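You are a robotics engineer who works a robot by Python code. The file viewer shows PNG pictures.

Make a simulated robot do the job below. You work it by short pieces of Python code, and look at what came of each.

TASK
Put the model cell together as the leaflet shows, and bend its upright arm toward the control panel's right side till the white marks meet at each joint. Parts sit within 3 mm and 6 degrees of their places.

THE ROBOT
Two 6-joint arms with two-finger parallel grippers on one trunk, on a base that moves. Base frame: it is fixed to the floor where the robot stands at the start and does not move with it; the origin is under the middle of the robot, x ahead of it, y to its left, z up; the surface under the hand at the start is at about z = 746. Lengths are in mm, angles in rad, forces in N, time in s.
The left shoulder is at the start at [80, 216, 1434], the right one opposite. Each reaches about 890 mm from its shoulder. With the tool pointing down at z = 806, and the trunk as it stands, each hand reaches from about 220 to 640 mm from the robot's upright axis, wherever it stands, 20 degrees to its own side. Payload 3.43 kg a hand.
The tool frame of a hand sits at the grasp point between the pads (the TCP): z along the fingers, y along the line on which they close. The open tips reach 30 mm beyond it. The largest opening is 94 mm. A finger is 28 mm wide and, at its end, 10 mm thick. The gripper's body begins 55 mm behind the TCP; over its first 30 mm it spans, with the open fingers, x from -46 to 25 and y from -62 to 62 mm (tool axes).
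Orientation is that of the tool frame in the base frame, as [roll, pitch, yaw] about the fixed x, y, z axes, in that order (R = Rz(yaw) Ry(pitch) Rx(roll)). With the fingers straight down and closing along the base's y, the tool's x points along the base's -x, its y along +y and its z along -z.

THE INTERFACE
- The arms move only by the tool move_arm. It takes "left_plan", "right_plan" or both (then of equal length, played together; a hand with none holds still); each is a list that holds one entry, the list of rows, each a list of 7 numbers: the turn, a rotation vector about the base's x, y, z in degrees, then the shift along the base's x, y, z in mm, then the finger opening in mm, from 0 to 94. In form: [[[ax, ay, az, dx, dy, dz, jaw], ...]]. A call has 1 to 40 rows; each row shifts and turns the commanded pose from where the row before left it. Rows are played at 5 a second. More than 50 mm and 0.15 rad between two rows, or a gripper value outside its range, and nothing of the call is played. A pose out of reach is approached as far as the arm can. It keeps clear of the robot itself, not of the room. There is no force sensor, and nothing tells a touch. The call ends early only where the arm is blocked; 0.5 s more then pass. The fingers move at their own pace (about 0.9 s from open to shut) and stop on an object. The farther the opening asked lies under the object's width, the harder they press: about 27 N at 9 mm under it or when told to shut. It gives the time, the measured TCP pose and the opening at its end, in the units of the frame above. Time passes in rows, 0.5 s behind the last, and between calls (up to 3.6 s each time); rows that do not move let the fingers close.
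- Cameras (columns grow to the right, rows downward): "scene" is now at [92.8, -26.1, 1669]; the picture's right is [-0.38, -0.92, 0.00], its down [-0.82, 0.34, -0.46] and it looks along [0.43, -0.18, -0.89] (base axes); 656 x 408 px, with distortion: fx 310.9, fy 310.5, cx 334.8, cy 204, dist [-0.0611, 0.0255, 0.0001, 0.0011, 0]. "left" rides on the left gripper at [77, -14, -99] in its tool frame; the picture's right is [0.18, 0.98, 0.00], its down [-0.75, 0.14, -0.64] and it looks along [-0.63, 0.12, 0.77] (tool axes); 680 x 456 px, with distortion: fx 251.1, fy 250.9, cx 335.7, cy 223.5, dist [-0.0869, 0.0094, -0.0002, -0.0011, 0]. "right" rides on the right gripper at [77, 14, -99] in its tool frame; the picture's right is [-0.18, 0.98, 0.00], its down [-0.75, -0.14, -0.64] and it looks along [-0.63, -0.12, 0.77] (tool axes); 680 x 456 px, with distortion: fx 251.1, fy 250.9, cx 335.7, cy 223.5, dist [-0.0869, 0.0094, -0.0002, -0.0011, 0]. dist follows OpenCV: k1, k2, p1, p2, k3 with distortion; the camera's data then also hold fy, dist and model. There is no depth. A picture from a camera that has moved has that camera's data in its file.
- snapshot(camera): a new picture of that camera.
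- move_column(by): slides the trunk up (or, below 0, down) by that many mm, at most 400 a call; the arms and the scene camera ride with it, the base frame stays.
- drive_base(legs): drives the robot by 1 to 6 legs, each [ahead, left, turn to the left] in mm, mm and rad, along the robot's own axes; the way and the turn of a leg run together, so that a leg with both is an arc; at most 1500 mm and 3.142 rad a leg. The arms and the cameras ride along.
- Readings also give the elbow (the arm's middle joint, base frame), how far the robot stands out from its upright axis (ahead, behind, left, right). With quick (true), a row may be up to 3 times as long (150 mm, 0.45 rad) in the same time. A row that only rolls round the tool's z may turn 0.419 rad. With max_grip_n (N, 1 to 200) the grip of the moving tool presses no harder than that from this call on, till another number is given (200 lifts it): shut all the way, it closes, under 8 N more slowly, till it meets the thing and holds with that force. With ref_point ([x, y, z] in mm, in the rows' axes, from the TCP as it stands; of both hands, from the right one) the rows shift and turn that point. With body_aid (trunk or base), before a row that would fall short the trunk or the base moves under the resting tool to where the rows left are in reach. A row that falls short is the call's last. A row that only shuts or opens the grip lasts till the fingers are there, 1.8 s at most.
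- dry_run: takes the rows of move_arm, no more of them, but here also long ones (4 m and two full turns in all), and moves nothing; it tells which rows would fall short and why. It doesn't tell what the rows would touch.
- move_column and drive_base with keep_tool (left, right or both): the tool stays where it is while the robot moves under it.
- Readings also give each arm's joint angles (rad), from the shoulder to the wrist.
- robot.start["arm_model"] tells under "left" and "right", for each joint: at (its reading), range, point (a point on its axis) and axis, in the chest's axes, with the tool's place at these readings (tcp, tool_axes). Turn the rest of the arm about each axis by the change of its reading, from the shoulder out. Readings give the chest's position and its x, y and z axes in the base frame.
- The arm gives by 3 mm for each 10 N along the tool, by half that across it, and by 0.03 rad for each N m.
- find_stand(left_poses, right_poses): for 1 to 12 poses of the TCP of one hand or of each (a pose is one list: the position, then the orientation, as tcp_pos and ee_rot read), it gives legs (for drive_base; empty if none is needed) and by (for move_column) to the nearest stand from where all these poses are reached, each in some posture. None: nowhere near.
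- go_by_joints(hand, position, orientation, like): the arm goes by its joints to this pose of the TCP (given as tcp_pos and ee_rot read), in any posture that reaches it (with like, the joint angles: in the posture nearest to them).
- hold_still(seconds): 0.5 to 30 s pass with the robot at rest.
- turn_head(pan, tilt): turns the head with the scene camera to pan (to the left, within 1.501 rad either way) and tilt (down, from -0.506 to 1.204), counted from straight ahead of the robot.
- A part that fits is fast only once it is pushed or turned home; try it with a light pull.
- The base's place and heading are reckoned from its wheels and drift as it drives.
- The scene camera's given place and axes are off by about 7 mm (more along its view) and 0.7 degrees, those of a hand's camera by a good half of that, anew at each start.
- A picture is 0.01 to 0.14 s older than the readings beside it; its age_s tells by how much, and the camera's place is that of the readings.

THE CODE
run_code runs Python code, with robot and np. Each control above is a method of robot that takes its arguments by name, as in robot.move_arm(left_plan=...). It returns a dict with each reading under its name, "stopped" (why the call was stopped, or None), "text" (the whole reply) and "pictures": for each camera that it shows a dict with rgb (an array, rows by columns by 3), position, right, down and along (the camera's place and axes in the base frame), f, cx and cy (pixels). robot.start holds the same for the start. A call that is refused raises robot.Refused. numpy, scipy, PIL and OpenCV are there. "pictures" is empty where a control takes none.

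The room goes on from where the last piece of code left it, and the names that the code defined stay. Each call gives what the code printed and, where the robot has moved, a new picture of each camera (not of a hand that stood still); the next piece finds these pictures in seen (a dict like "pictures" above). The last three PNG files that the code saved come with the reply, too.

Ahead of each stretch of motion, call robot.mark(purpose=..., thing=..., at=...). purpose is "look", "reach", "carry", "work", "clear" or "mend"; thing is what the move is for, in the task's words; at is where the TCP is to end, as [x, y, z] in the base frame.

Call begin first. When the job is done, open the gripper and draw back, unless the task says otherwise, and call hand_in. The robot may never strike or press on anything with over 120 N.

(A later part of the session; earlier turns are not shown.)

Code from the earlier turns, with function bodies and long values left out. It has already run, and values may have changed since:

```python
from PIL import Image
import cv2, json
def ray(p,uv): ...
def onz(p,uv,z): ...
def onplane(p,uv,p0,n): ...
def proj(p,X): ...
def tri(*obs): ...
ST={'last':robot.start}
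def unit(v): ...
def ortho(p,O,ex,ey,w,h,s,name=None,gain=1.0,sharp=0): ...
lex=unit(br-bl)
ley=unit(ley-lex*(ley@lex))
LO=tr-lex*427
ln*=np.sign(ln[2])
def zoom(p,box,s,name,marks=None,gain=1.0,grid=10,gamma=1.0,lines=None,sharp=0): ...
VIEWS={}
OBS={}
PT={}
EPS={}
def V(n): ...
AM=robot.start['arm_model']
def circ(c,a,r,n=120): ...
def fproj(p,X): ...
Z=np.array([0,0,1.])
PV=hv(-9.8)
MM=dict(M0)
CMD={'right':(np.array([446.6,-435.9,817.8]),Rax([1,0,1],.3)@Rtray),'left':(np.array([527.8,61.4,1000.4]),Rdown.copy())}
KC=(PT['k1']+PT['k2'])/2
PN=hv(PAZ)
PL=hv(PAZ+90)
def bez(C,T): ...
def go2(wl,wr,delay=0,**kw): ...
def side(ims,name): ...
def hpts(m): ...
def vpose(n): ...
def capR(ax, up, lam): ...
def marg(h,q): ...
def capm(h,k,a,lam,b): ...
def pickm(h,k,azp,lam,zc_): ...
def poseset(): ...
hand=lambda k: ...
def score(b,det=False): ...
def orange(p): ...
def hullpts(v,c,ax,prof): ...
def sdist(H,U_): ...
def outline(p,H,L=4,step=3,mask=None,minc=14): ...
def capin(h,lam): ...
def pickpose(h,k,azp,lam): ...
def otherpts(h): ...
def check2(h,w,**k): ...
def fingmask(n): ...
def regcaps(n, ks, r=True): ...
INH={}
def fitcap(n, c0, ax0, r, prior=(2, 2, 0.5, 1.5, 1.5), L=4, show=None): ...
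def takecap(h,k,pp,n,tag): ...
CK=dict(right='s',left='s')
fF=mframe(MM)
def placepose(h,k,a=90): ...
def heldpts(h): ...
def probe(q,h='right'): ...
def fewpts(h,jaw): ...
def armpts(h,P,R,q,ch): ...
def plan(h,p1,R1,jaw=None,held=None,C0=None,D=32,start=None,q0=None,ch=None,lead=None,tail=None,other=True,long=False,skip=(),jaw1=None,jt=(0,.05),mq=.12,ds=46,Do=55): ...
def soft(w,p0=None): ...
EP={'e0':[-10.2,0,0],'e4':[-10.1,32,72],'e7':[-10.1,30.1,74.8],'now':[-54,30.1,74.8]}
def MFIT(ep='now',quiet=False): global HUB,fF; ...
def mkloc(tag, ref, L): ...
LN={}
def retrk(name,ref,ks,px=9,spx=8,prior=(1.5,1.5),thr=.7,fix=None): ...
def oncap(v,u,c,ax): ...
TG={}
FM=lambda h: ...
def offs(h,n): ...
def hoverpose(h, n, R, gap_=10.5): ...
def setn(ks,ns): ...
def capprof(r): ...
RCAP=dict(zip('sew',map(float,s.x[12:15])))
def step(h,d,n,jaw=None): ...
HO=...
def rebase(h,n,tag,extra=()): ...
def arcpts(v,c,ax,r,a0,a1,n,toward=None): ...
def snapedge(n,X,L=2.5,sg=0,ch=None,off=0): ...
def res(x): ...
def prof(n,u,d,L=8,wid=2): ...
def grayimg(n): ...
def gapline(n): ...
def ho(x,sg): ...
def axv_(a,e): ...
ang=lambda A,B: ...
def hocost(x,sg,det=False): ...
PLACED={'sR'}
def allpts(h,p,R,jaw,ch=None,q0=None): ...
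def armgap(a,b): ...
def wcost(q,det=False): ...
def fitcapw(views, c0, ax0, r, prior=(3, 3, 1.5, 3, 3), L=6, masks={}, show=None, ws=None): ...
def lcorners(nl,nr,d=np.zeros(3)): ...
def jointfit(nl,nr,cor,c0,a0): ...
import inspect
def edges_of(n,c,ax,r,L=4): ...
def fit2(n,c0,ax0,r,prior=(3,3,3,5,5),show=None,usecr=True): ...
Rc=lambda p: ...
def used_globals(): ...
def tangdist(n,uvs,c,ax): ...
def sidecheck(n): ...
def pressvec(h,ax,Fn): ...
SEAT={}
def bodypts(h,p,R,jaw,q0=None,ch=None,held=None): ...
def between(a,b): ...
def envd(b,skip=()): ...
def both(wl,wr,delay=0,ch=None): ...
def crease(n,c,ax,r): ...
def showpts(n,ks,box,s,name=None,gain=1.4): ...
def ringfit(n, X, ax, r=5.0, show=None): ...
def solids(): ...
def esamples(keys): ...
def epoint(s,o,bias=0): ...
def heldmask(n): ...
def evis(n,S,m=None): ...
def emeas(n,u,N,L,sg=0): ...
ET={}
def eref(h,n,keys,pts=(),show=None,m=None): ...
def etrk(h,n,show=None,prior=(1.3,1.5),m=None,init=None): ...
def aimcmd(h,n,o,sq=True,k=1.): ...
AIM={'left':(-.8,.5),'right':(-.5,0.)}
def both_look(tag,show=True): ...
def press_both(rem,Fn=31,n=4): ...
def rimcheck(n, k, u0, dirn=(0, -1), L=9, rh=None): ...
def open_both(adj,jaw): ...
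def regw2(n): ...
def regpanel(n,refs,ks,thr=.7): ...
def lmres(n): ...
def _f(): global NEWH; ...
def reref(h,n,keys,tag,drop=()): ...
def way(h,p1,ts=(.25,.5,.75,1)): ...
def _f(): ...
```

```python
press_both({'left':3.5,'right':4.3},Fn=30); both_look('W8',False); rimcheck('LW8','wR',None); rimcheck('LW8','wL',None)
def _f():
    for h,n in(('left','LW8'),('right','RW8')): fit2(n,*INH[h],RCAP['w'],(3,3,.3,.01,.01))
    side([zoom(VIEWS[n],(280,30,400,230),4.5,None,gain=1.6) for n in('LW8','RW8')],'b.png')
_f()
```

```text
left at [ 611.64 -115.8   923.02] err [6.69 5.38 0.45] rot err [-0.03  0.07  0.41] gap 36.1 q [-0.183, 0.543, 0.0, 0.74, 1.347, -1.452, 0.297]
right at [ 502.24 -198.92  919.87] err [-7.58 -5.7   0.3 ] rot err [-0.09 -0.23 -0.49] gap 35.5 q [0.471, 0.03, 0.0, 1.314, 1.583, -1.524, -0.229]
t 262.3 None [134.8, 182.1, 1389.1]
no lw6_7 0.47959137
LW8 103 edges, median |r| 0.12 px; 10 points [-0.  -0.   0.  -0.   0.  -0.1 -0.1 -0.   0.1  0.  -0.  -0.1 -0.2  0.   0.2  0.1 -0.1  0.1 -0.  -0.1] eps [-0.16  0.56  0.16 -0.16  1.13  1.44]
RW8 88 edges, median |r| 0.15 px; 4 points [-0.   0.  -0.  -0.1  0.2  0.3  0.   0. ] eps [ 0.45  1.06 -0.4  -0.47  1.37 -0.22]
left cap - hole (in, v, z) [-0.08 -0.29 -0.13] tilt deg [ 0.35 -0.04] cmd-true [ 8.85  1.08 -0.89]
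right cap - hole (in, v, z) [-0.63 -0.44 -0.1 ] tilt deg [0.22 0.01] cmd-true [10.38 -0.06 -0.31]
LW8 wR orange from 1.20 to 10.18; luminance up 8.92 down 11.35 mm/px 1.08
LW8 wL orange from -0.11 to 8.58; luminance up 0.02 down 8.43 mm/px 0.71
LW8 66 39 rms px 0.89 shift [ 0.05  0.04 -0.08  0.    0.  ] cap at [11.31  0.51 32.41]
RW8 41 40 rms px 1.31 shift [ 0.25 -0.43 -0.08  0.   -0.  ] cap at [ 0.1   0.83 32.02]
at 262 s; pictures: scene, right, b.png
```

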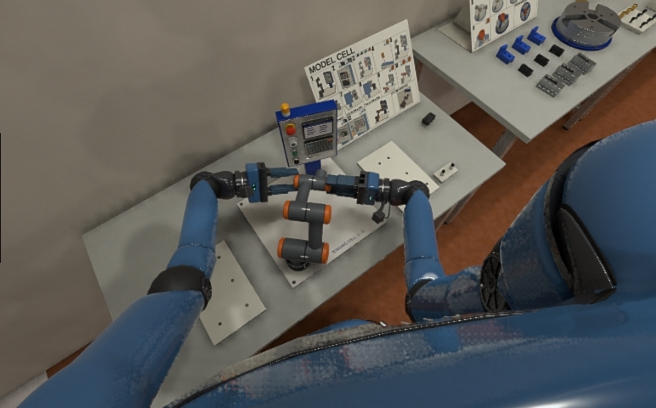

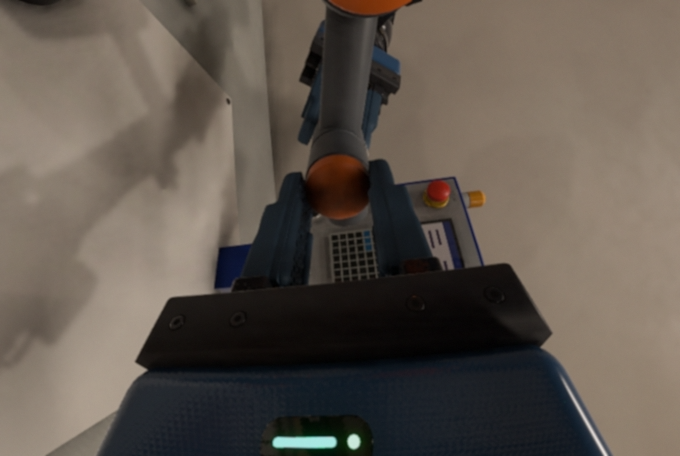

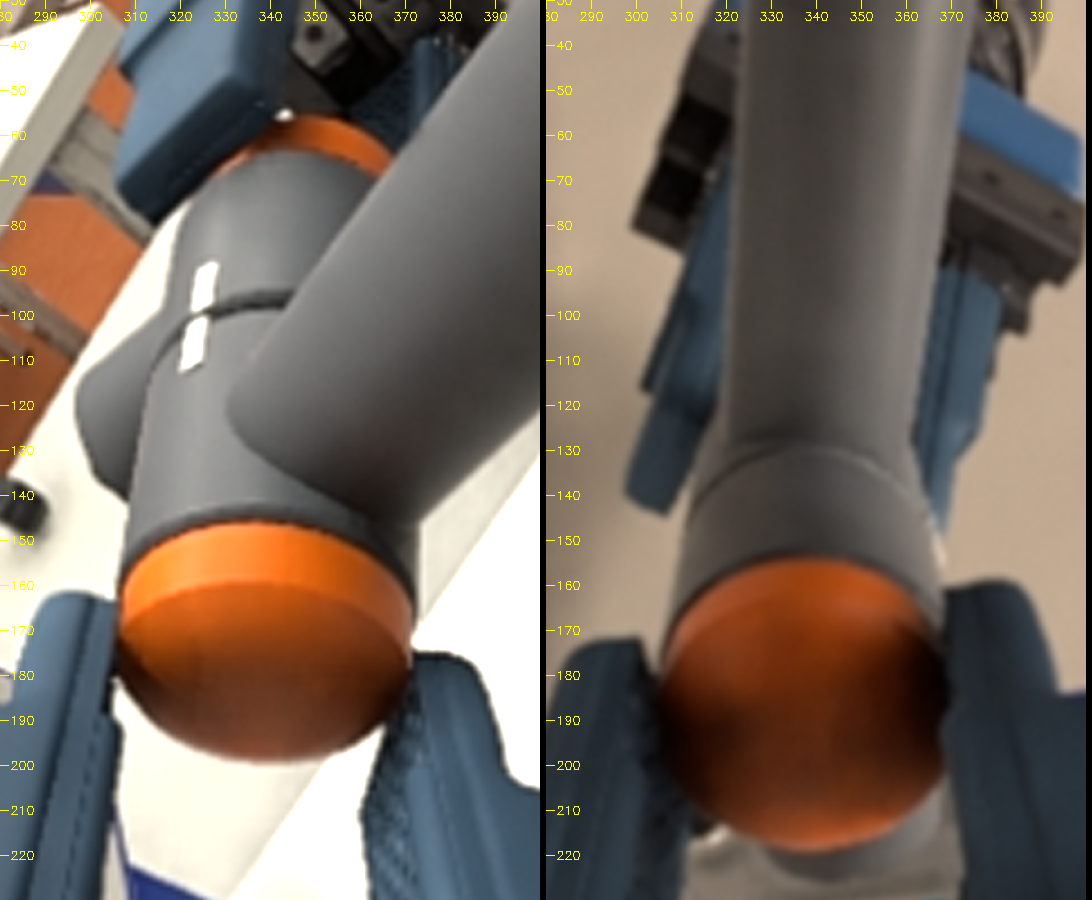

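```python
def _f():
    w={}; adj={'left':.2,'right':.3}
    for h in adj:
        ax=FM(h)[0]; s=SEAT[h]+ax*adj[h]; w[h]=[(s+pressvec(h,ax,17),None,None,50),(s+pressvec(h,ax,5.5),None,None,50),(s+pressvec(h,ax,3.5),None,50,50)]
    robot.mark(purpose='clear',thing='small caps on the wrist joint',at=[float(x) for x in SEAT['right']])
    go2(w['left'],w['right']); both_look('W9',False); rimcheck('LW9','wR',None); rimcheck('LW9','wL',None)
    side([zoom(VIEWS[n],(270,30,410,230),4.5,None,gain=1.6) for n in('LW9','RW9')],'b.png')
_f()
```

```text
left at [ 611.27 -116.29  922.69] err [ 1.42 -0.3  -0.77] rot err [-0.04  0.07  0.46] gap 50.1 q [-0.188, 0.538, 0.0, 0.752, 1.347, -1.449, 0.304]
right at [ 502.23 -197.67  920.32] err [-1.42  0.08  0.75] rot err [-0.12 -0.28 -0.46] gap 50.7 q [0.471, 0.028, 0.0, 1.318, 1.585, -1.524, -0.229]
t 263.7 None [135.5, 183.3, 1389.2]
no lw6_7 0.44585752
LW9 100 edges, median |r| 0.12 px; 9 points [ 0.  -0.   0.   0.   0.  -0.  -0.  -0.   0.1 -0.  -0.2 -0.1  0.1  0.1 -0.1  0.1  0.  -0. ] eps [-0.57 -2.75  0.08  0.21  2.09  1.91]
RW9 86 edges, median |r| 0.14 px; 2 points [ 0.1 -0.1 -0.8 -6.7] eps [ 1.27  1.67 -0.47 -0.84  2.05  0.17]
left cap - hole (in, v, z) [ 2.27 -0.21  0.1 ] tilt deg [ 0.4  -0.05] cmd-true [-0.52 -0.23 -0.24]
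right cap - hole (in, v, z) [-0.13 -0.98  0.21] tilt deg [0.19 0.02] cmd-true [ 2.24  0.45 -0.61]
LW9 wR orange from 1.49 to 10.15; luminance up 9.40 down 12.48 mm/px 1.07
LW9 wL orange from 0.34 to 9.24; luminance up 0.43 down 9.09 mm/px 0.69
at 264 s; pictures: scene, right, left, b.png
```

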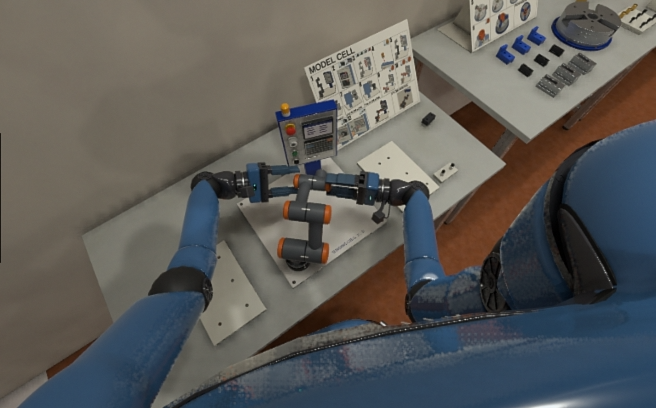

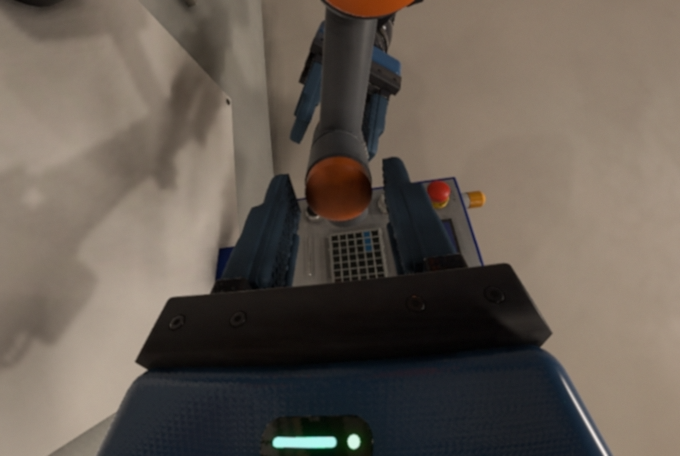

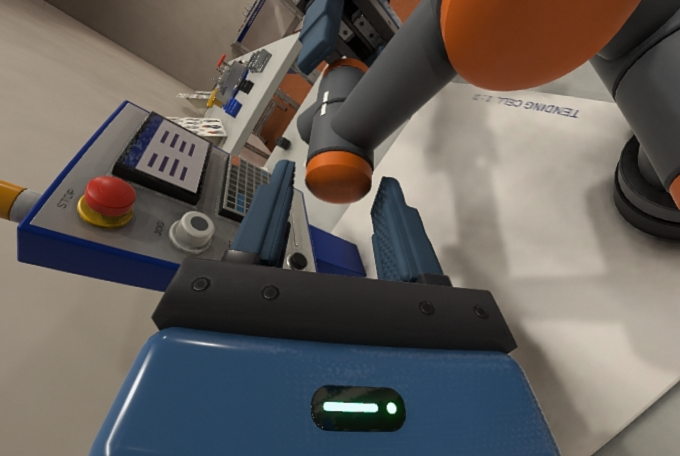

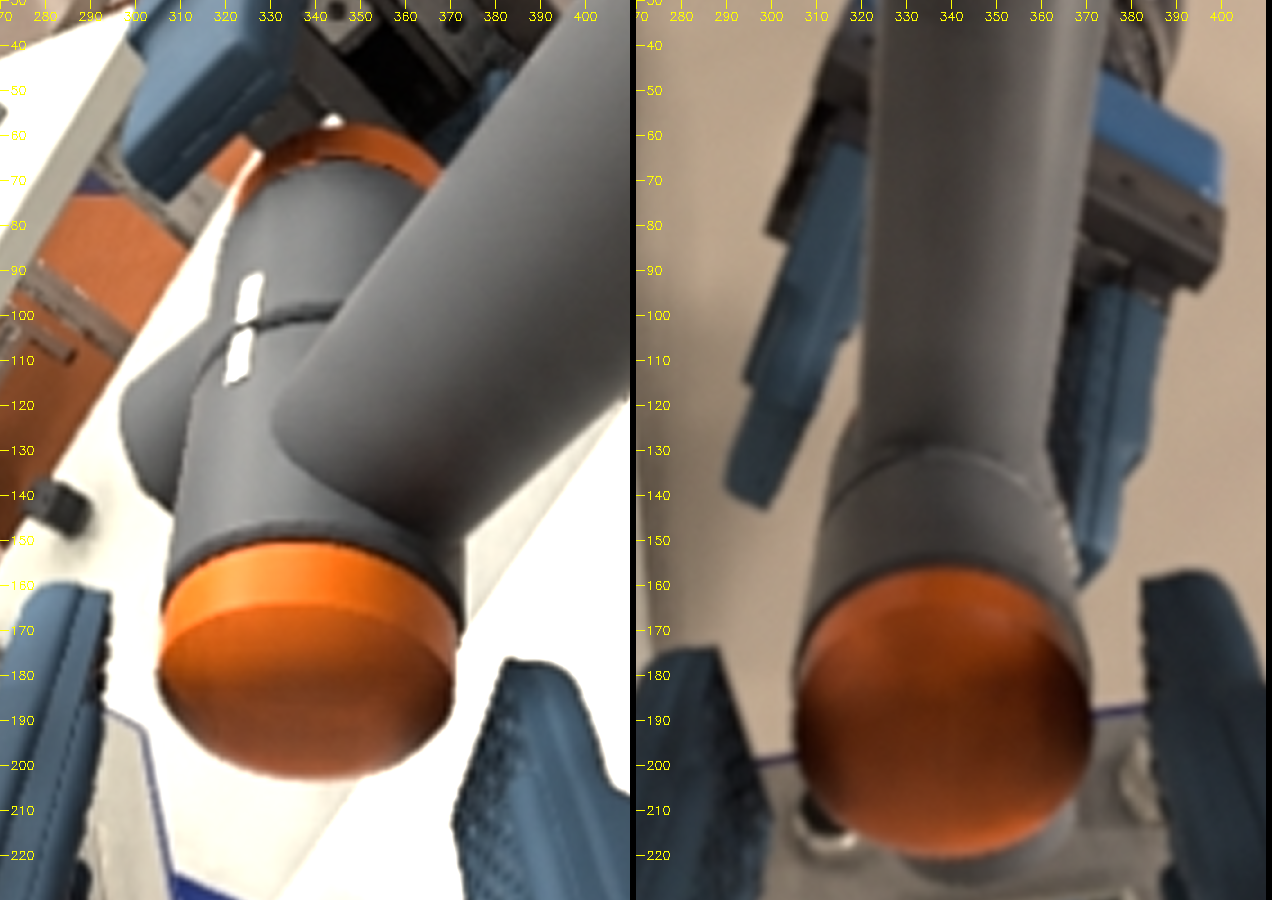

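```python
PLACED.update({'wL','wR'}); CK['left']=CK['right']=None
print({k:PT[k].round(1) for k in('bh1','bh2','cNL','cNLb','cFL','cFLb','cNR','cFR','s1','s2','peg')}); print({k:list(OBS[k]) for k in('bh1','bh2','s1','s2','cNL')}); print(list(VIEWS))
def _f():
    # best views of the leaflet's last panels
    X=LO+lex*350+ley*70; X2=LO+lex*350+ley*230; out=[]
    for n in VIEWS:
        v=V(n)
        for t,Xx in(('a',X),('b',X2)):
            d=Xx-v['position']
            if d@v['along']>0:
                u=proj(v,Xx)[0]
                if 20<u[0]<640 and 20<u[1]<260: out.append((round(np.linalg.norm(d)),n,t,round(abs(unit(d)@ln),2)))
    print(sorted(out)[:25]); print(LO,lex,ley)
_f()
```

```text
{'bh1': array([ 522.5, -698.2,  771.2]), 'bh2': array([ 522.1, -728.4,  771.2]), 'cNL': array([ 330.5, -522.7,  752.9]), 'cNLb': array([ 330.6, -522.7,  740.8]), 'cFL': array([ 369.7, -529.7,  753. ]), 'cFLb': array([ 369.7, -529.7,  740.7]), 'cNR': array([ 316.8, -601.3,  752.9]), 'cFR': array([ 355.9, -608.4,  752.9]), 's1': array([ 646.6, -244.8,  995.8]), 's2': array([ 626.6, -279.5,  995.8]), 'peg': array([ 687.8, -206.4, 1055.7])}
{'bh1': ['R4', 'S3', 'R0', 'R15'], 'bh2': ['R4', 'S3', 'R0', 'R15'], 's1': ['S3', 'S8', 'R9', 'R14'], 's2': ['S3', 'S8', 'R9', 'R14', 'R13'], 'cNL': ['R3', 'R4', 'R5', 'B1']}
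['R0', 'R1', 'R2', 'L0', 'S0', 'S1', 'S2', 'L0b', 'R3', 'S3', 'R4', 'R5', 'R6', 'R7', 'R8', 'S8', 'R9', 'R10', 'R11', 'R12', 'R13', 'R14', 'R15', 'S15', 'R16', 'R17', 'R18', 'R19', 'R20', 'B1', 'SB1', 'B2', 'B3', 'B4', 'B5', 'B6', 'B7', 'B8', 'B9', 'B9p', 'G1', 'G2', 'G3', 'G5', 'G5b', 'G6', 'G8', 'G9', 'G9p', 'W1', 'W2', 'W3', 'W5', 'W6', 'W8', 'W9', 'W9p', 'E1', 'E2', 'E3', 'E5', 'E6', 'E8', 'E9', 'E9p', 'L1', 'R21', 'S21', 'F1', 'F2', 'F3', 'F4', 'F5', 'L2', 'F6', 'F8', 'F9', 'L3', 'F9p', 'F10', 'F11', 'L4', 'R22', 'L5', 'S22', 'SN1', 'RN1', 'LN1', 'LN2', 'RN2', 'SN2', 'LB1', 'LB2', 'LB3', 'RN3', 'SN3', 'LB4', 'RN4', 'LB5', 'RN5', 'LB6', 'LB7', 'LB8', 'RN6', 'LB9', 'LB10', 'LM1', 'RM1', 'SM1', 'RM2', 'RM3', 'SM3', 'RM4', 'SM4', 'RM5', 'SM5', 'RM6', 'SM6', 'RM7', 'SM7', 'RW1', 'SW1', 'RW2', 'RW3', 'SW3', 'RB1', 'LC0', 'SB2', 'RB2', 'SB3', 'RC1', 'RC2a', 'RC2b', 'RC3', 'LC1', 'RC4', 'LC2a', 'RC5', 'LC2b', 'RC6', 'LC3', 'SC3', 'RC7', 'LC4', 'LC5', 'RC8', 'SC5', 'LC6', 'RC9', 'SC6', 'LC7', 'LC8', 'LC9', 'LC10', 'LC11', 'LC12', 'LC13', 'LC14', 'LC15', 'LC16', 'RC10', 'SC7', 'SC8', 'RC11', 'RF1', 'LF1', 'SF1', 'RF2', 'RF3', 'LF3', 'RF4', 'LH1', 'RH1', 'LH2', 'RH2', 'LH3', 'RH3', 'LS1', 'RS1', 'LS2', 'RS2', 'LS3', 'RS3', 'LS4', 'RS4', 'LS5', 'RS5', 'RE1', 'LE1', 'SE1', 'RE2a', 'RE2b', 'RE3', 'LE2', 'SE2', 'LE3a', 'LE3b', 'LE4', 'RE4', 'SE4', 'LE5', 'RE5', 'LE6', 'RE6', 'LE7', 'RE7', 'LE8', 'RE8', 'LW1', 'RW2a', 'RW2b', 'LW2', 'SW2', 'LW3a', 'LW3b', 'LW4', 'RW4', 'LW5', 'RW5', 'SW5', 'LW6', 'RW6', 'LW7', 'RW7', 'LW8', 'RW8', 'LW9', 'RW9']
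[(223, 'R2', 'b', np.float64(0.79)), (302, 'R1', 'b', np.float64(0.88)), (316, 'R1', 'a', np.float64(0.84)), (490, 'R0', 'b', np.float64(0.81)), (537, 'R12', 'b', np.float64(0.38)), (538, 'R11', 'b', np.float64(0.38)), (538, 'R13', 'b', np.float64(0.38)), (542, 'R10', 'b', np.float64(0.39)), (547, 'R9', 'b', np.float64(0.4)), (563, 'R14', 'b', np.float64(0.47)), (575, 'R19', 'a', np.float64(0.42)), (575, 'R20', 'a', np.float64(0.42)), (580, 'R18', 'a', np.float64(0.43)), (581, 'R8', 'b', np.float64(0.51)), (583, 'R11', 'a', np.float64(0.35)), (583, 'R12', 'a', np.float64(0.35)), (583, 'R13', 'a', np.float64(0.35)), (586, 'R17', 'a', np.float64(0.44)), (588, 'R10', 'a', np.float64(0.36)), (594, 'R9', 'a', np.float64(0.37)), (616, 'R14', 'a', np.float64(0.43)), (621, 'RN1', 'a', np.float64(0.77)), (621, 'RN3', 'b', np.float64(0.82)), (622, 'RN4', 'b', np.float64(0.81)), (622, 'RN5', 'b', np.float64(0.81))]
[ 834.06 -389.6  1004.77] [-0.19 -0.98  0.  ] [-0.5   0.1  -0.86]
at 264 s; pictures: none, as the robot has not moved
```

```python
def _f():
    a=ortho(V('R2'),LO+lex*200+ley*205,lex,ley,230,100,5.5,None,gain=1.15,sharp=.8); b=ortho(V('R1'),LO+lex*200+ley*205,lex,ley,230,100,5.5,None,gain=1.15,sharp=.8)
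    Image.fromarray(np.vstack([a,b])).save('a.png')
    def near(X,lim=420):
        o=[]
        for n in VIEWS:
            v=V(n); d=X-v['position']
            if d@v['along']>.5*np.linalg.norm(d) and np.linalg.norm(d)<lim:
                u=proj(v,X)[0]
                if 25<u[0]<655 and 25<u[1]<265 and (v['cam']=='scene' or fingmask(n)(u)): o.append((round(np.linalg.norm(d)),n))
        return sorted(o)
    for nm,X in(('b.png',(PT['bh1']+PT['bh2'])/2-Z*12),('c.png',np.array([343.,-566,770]))):
        o=near(X,520); print(o); ims=[]
        for d,n in o[:4]:
            u=proj(V(n),X)[0]; r=50*251/d; ims.append(zoom(VIEWS[n],(u[0]-r,u[1]-r,u[0]+r,u[1]+r),330/2/r,None,gain=1.7,gamma=.7,grid=20))
        side(ims,nm)
_f()
```

```text
Traceback (most recent call last):
  File "code244", line 17, in <module>
    _f()
    ~~^^
  File "code244", line 13, in _f
    o=near(X,520); print(o); ims=[]
  File "code244", line 10, in near
    if 25<u[0]<655 and 25<u[1]<265 and (v['cam']=='scene' or fingmask(n)(u)): o.append((round(np.linalg.norm(d)),n))
                                                             ~~~~~~~~^^^
  File "code145", line 5, in fingmask
    v=VIEWS[n]; tc=toolcam(v); g=v['st'][v['cam']+'_finger_gap']/2; H=[]
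                                 ~^^^^^^
KeyError: 'st'
at 264 s; pictures: a.png
```

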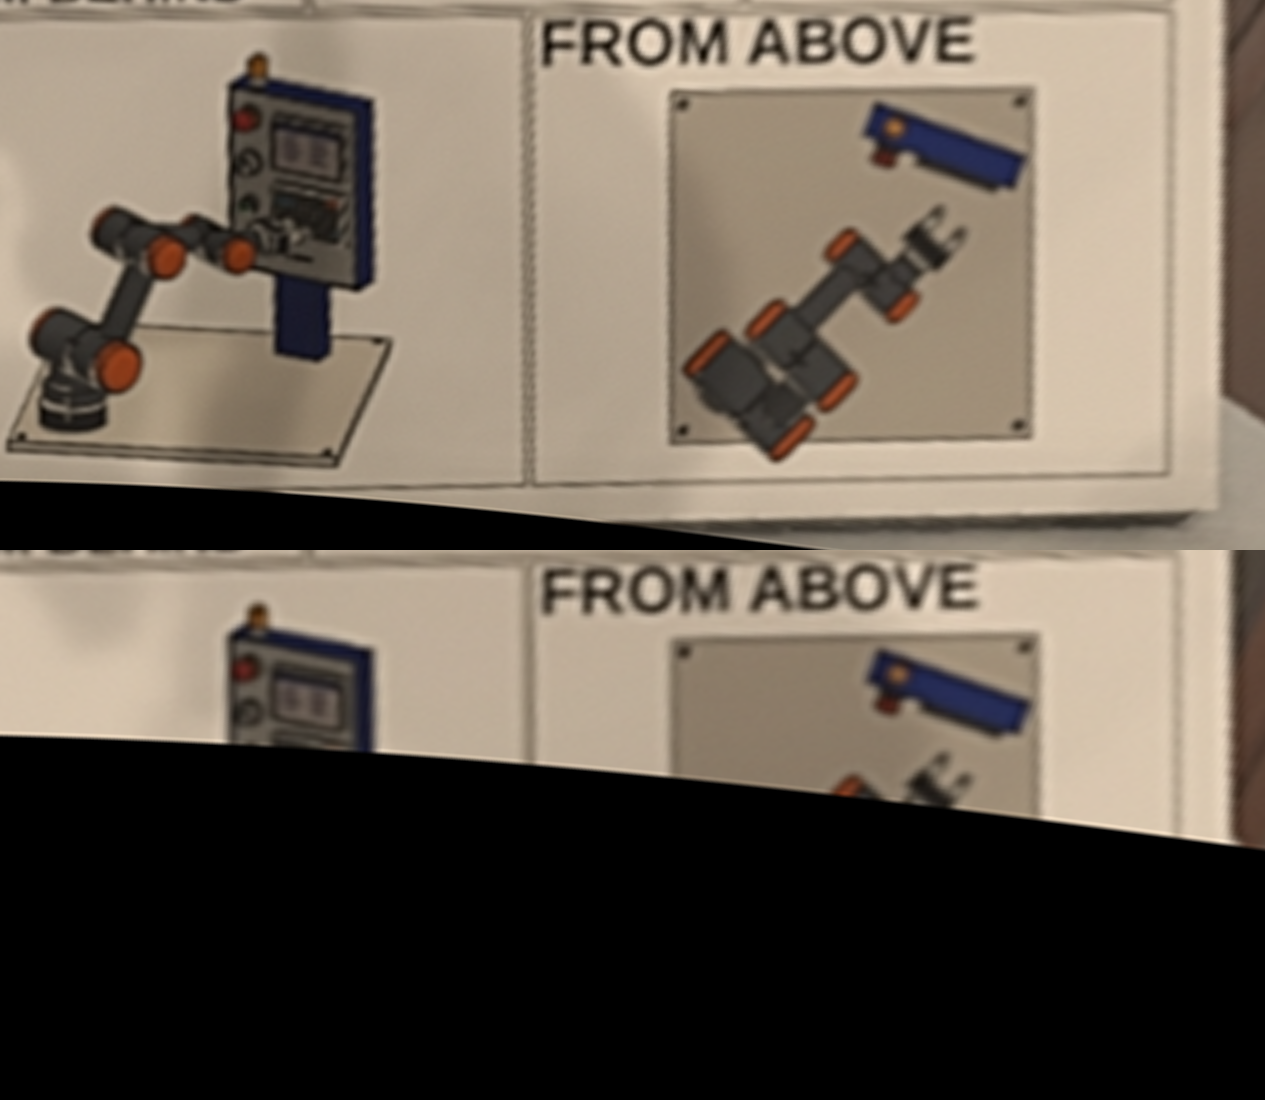

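```python
def nearviews(X,lim=420):
    o=[]
    for n in VIEWS:
        v=V(n); d=X-v['position']
        if d@v['along']>.5*np.linalg.norm(d) and np.linalg.norm(d)<lim:
            u=proj(v,X)[0]
            if 25<u[0]<655 and 25<u[1]<265: o.append((round(np.linalg.norm(d)),n))
    return sorted(o)
def _f():
    a=ortho(V('R2'),LO+lex*215+ley*105,lex,ley,215,110,6,None,gain=1.15,sharp=.8); b=ortho(V('R1'),LO+lex*215+ley*105,lex,ley,215,110,6,None,gain=1.15,sharp=.8)
    Image.fromarray(np.vstack([a,b])).save('a.png')
    for nm,X in(('b.png',(PT['bh1']+PT['bh2'])/2-Z*12),('c.png',np.array([343.,-566,770]))):
        o=nearviews(X,520); print(o); ims=[]
        for d,n in o[:6]:
            u=proj(V(n),X)[0]; r=50*251/d; ims.append(cv2.resize(zoom(VIEWS[n],(u[0]-r,u[1]-r,u[0]+r,u[1]+r),440/2/r,None,gain=1.7,gamma=.7,grid=20),(440,440)))
        while len(ims)<6: ims.append(ims[0]*0)
        Image.fromarray(np.vstack([np.hstack(ims[:3]),np.hstack(ims[3:])])).save(nm)
_f()
```

```text
[(329, 'R15'), (413, 'R3'), (478, 'R0')]
[(188, 'R6'), (189, 'R5'), (209, 'R4'), (216, 'R7'), (269, 'R3')]
at 264 s; pictures: a.png, b.png, c.png
```

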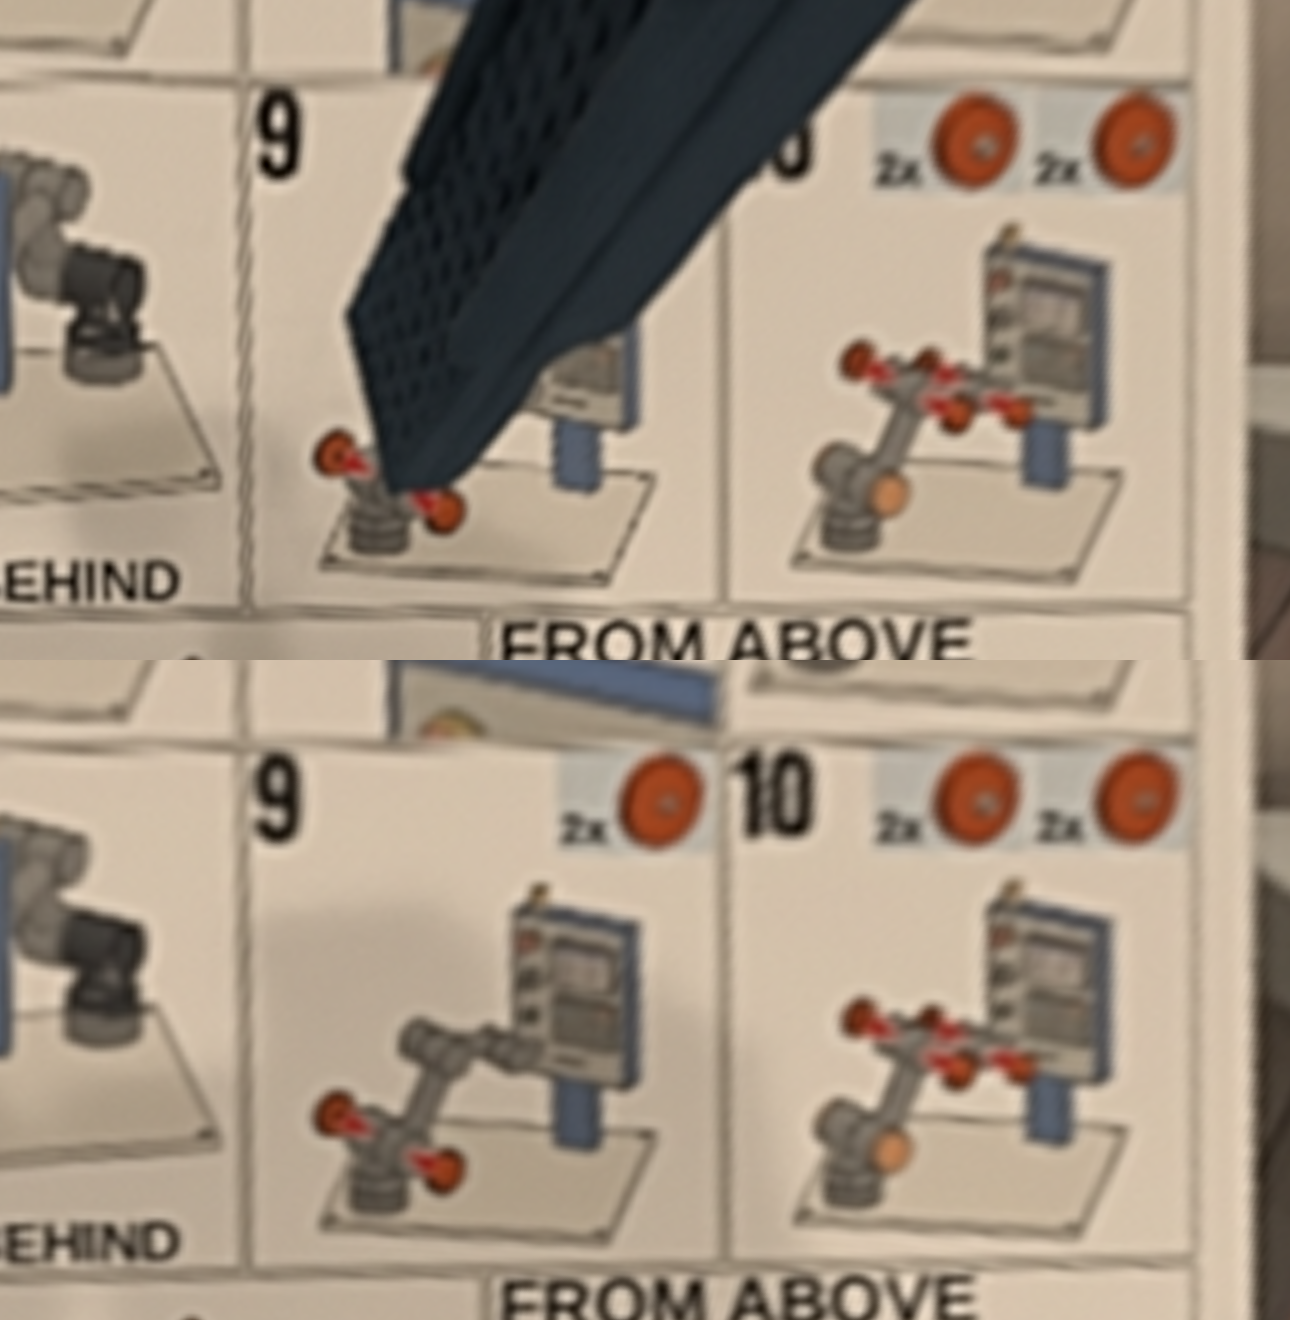

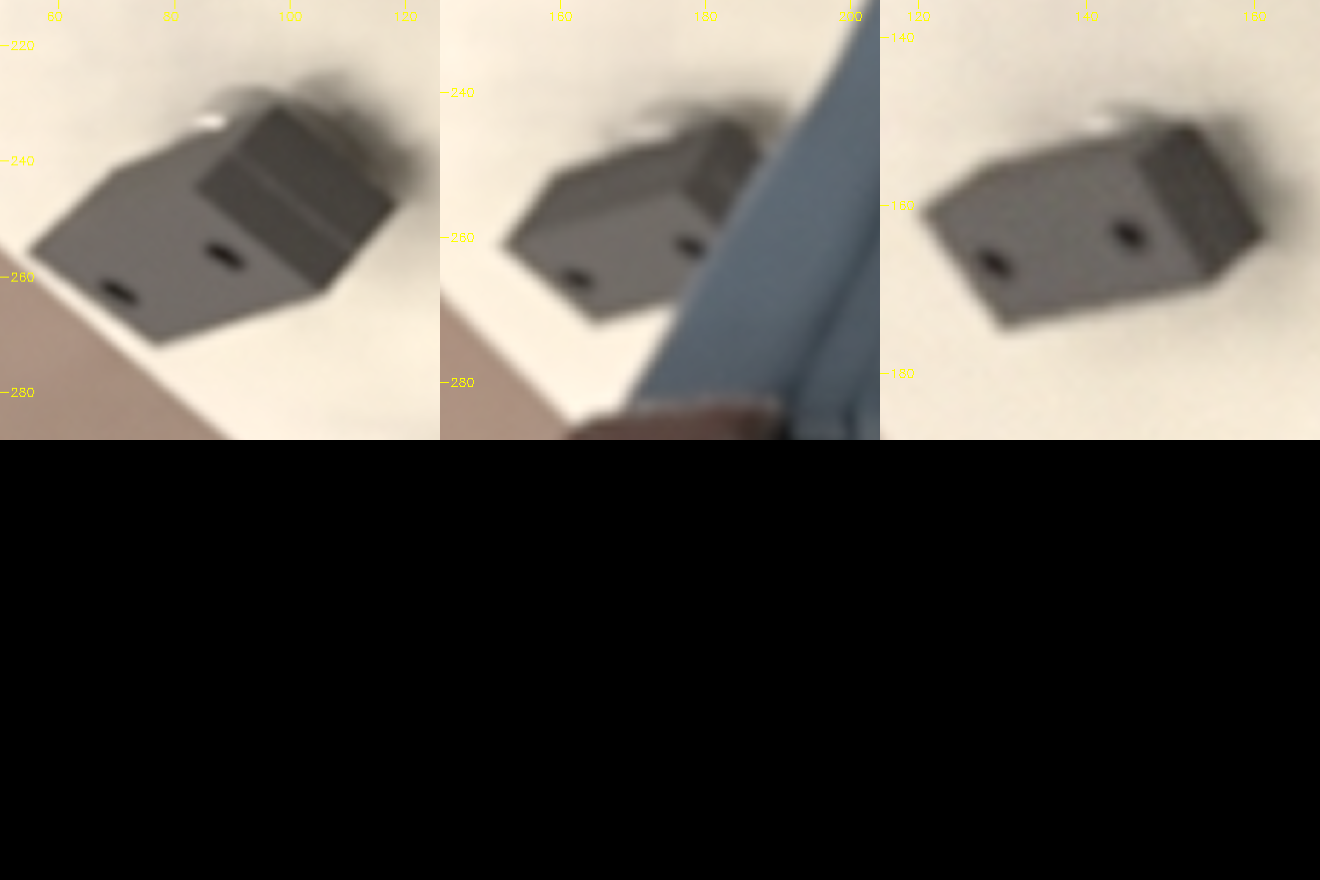

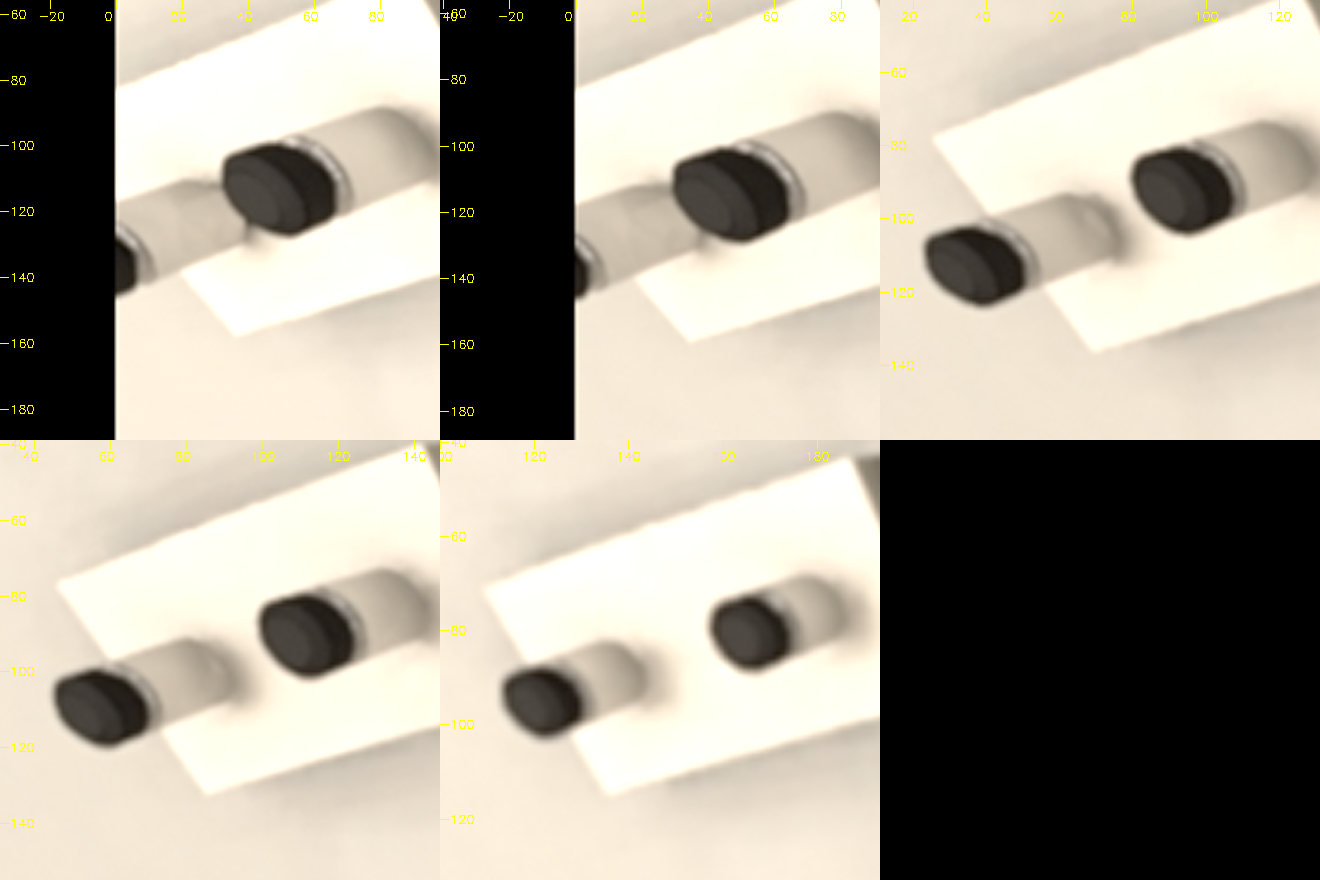

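```python
def _f():
    X=LO+lex*100+ley*250; o=[]
    for n in VIEWS:
        v=V(n); d=X-v['position']
        if d@v['along']>0:
            u=proj(v,X)[0]
            if 20<u[0]<660 and 20<u[1]<300: o.append((round(np.linalg.norm(d)/abs(unit(d)@ln)**.5),n))
    print(sorted(o)[:8])
    ims=[ortho(V(n),LO+lex*0+ley*200,lex,ley,215,102,6,None,gain=1.2,sharp=.8) for d,n in sorted(o)[:2]]; Image.fromarray(np.vstack(ims)).save('a.png')
    ortho(V('R2'),LO+lex*345+ley*220,lex,ley,50,40,22,'b.png',gain=1.3,sharp=1)
_f()
```

```text
[(230, 'R2'), (421, 'B1'), (423, 'B4'), (424, 'R0'), (446, 'R21'), (446, 'R22'), (447, 'RN2'), (458, 'RM5')]
at 264 s; pictures: a.png, b.png
```

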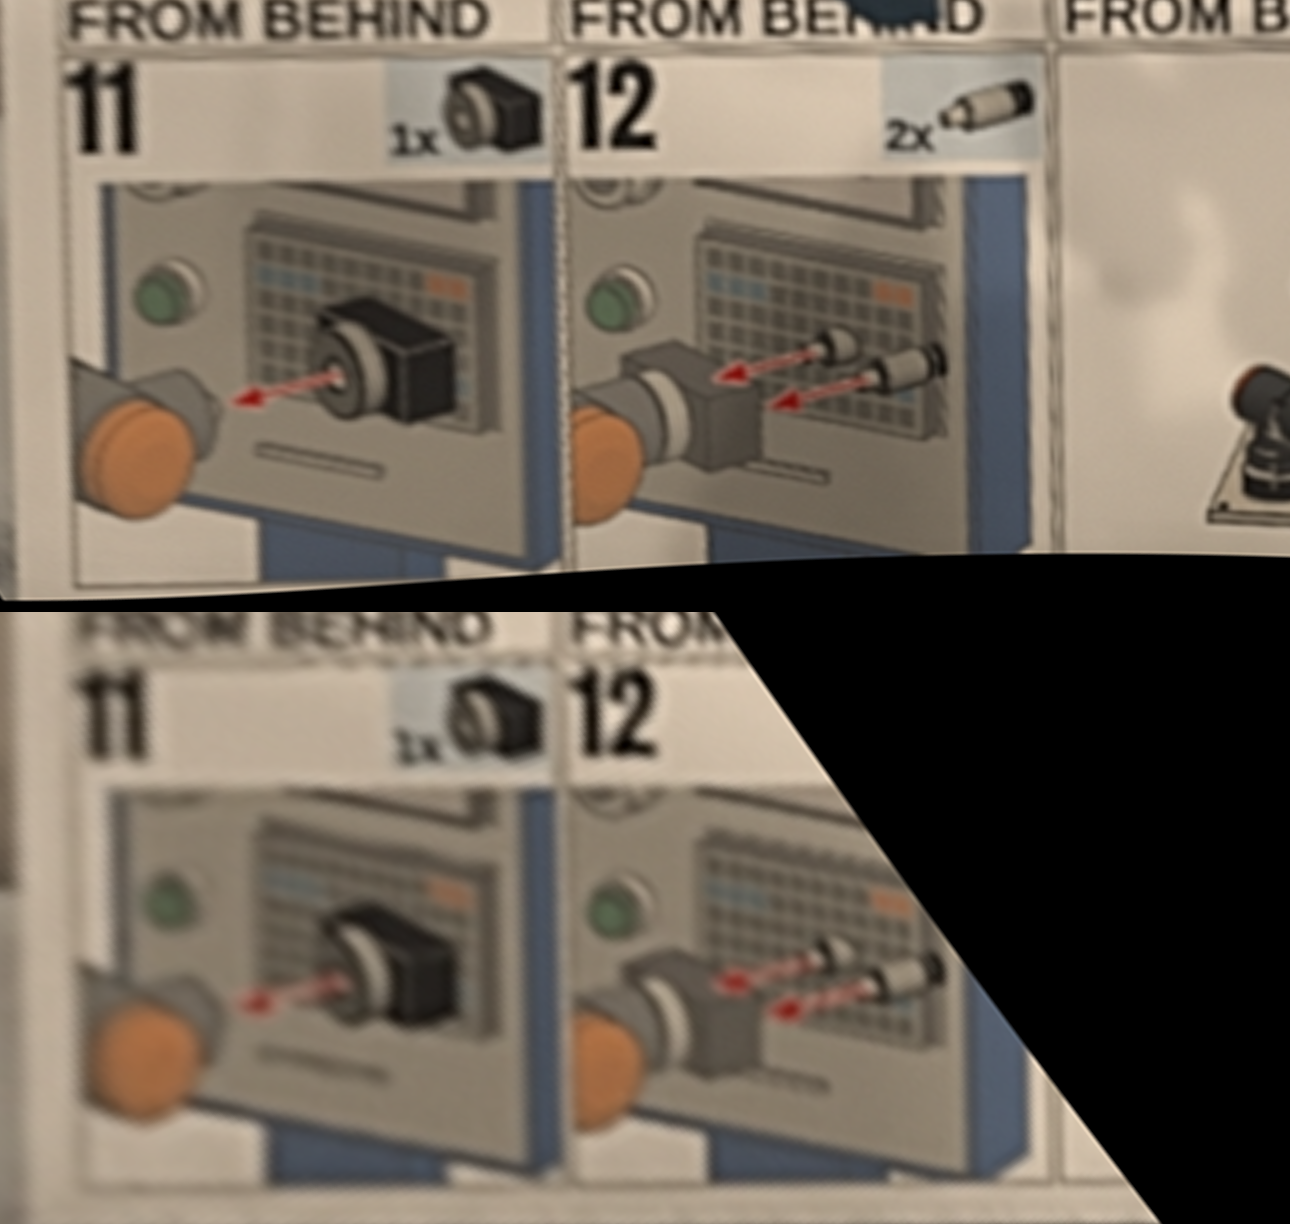

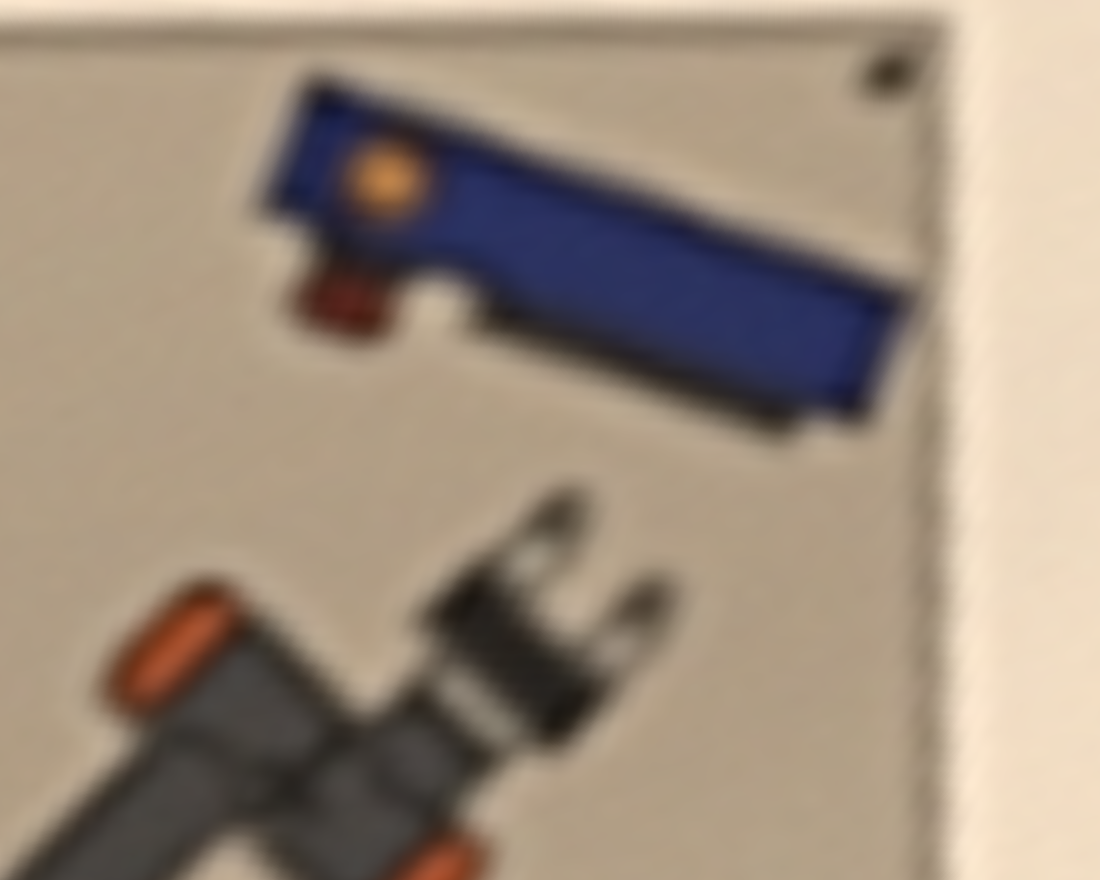

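```python
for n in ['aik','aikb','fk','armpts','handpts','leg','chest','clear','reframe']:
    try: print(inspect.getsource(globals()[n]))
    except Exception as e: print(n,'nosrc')
print(np.array(AM['right']['range'])); print(ST['last']['text'])
def _f():
    Fp=fF['F']; B=np.array([fF['v'],fF['l'],Z]); print('flange',Fp,'PN',PN,'PL',PL,'PV',PV,'KC',KC,B@(KC-Fp))
    for k in('mk91','mk01','mk05','tFR','tNR','tFL','pFR','pNR','bh1','cNL'): print(k,PT[k].round(0),(B@(PT[k]-Fp)).round(0),round(PT[k]@PV))
_f()
```

```text
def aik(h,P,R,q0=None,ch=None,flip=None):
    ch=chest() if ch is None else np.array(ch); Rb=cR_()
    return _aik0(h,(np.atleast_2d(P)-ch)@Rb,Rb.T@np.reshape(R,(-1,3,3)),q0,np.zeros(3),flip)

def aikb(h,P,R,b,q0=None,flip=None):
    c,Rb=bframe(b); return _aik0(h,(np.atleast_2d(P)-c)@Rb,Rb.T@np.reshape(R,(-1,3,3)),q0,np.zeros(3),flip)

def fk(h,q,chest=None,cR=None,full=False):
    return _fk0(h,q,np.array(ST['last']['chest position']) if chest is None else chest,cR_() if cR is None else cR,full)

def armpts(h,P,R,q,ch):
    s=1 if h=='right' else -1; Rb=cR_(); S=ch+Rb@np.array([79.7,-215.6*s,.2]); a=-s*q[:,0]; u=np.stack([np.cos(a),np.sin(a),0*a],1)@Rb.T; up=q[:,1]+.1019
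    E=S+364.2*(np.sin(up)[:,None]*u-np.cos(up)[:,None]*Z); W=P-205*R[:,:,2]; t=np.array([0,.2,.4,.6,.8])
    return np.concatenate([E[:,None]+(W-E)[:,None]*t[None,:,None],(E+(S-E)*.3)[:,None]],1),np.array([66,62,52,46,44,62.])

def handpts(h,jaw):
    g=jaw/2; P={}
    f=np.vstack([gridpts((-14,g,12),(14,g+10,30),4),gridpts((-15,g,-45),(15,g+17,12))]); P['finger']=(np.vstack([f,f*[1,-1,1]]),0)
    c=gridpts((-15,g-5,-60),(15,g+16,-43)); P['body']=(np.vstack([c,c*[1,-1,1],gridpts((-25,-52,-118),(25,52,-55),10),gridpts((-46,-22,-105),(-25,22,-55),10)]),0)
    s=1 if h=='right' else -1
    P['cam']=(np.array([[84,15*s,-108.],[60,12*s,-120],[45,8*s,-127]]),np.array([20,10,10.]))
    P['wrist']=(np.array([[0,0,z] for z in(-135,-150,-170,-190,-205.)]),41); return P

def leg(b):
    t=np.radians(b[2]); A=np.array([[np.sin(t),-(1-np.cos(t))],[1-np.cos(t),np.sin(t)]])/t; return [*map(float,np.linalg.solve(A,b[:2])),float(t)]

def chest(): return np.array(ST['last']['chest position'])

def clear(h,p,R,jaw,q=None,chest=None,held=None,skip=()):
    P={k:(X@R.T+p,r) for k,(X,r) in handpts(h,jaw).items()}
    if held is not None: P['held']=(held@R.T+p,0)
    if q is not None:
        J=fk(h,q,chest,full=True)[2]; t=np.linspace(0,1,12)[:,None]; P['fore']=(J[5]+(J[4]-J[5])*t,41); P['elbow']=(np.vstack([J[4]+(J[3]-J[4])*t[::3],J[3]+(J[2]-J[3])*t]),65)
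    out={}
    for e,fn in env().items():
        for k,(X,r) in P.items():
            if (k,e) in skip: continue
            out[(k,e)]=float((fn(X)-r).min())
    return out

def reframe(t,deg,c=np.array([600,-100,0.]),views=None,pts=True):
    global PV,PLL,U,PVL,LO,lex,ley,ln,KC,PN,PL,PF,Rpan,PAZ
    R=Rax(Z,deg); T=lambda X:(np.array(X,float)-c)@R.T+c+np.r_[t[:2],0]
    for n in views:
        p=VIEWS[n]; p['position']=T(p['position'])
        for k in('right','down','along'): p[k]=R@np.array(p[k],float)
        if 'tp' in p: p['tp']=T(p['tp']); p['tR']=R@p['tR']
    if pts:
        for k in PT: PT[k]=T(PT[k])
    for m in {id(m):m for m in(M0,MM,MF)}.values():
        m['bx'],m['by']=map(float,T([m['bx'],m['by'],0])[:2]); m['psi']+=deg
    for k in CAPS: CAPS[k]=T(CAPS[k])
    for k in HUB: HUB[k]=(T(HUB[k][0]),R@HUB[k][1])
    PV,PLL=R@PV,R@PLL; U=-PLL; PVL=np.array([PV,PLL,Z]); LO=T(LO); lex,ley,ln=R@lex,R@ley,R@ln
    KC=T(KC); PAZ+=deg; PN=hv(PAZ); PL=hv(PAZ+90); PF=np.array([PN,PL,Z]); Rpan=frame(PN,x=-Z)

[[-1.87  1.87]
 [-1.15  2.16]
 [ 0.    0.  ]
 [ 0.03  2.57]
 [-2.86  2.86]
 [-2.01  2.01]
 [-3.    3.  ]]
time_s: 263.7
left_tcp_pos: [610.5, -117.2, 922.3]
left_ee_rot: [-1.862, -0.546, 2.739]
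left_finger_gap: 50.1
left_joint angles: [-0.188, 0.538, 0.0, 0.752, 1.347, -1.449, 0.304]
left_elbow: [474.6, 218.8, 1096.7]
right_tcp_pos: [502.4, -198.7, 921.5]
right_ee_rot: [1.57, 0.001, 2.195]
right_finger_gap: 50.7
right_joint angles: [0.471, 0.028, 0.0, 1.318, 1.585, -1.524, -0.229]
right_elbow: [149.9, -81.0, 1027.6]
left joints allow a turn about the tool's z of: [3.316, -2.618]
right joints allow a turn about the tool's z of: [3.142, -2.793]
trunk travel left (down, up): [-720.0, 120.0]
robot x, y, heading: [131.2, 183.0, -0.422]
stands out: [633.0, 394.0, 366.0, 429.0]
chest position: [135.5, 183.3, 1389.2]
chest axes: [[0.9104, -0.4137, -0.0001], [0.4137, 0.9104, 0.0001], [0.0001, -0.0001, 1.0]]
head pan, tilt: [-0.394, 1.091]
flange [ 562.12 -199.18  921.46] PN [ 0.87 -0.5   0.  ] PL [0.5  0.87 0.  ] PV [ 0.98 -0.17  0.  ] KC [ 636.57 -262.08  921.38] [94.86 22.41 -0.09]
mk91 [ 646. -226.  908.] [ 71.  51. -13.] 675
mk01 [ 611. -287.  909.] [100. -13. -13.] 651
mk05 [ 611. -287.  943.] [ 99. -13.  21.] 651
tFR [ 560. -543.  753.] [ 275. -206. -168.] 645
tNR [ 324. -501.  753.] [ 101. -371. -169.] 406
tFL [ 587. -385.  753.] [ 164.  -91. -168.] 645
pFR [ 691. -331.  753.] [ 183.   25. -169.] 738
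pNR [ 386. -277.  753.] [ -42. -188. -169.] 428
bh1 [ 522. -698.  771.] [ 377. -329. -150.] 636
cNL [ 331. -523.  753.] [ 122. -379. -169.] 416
at 264 s; pictures: none, as the robot has not moved
```

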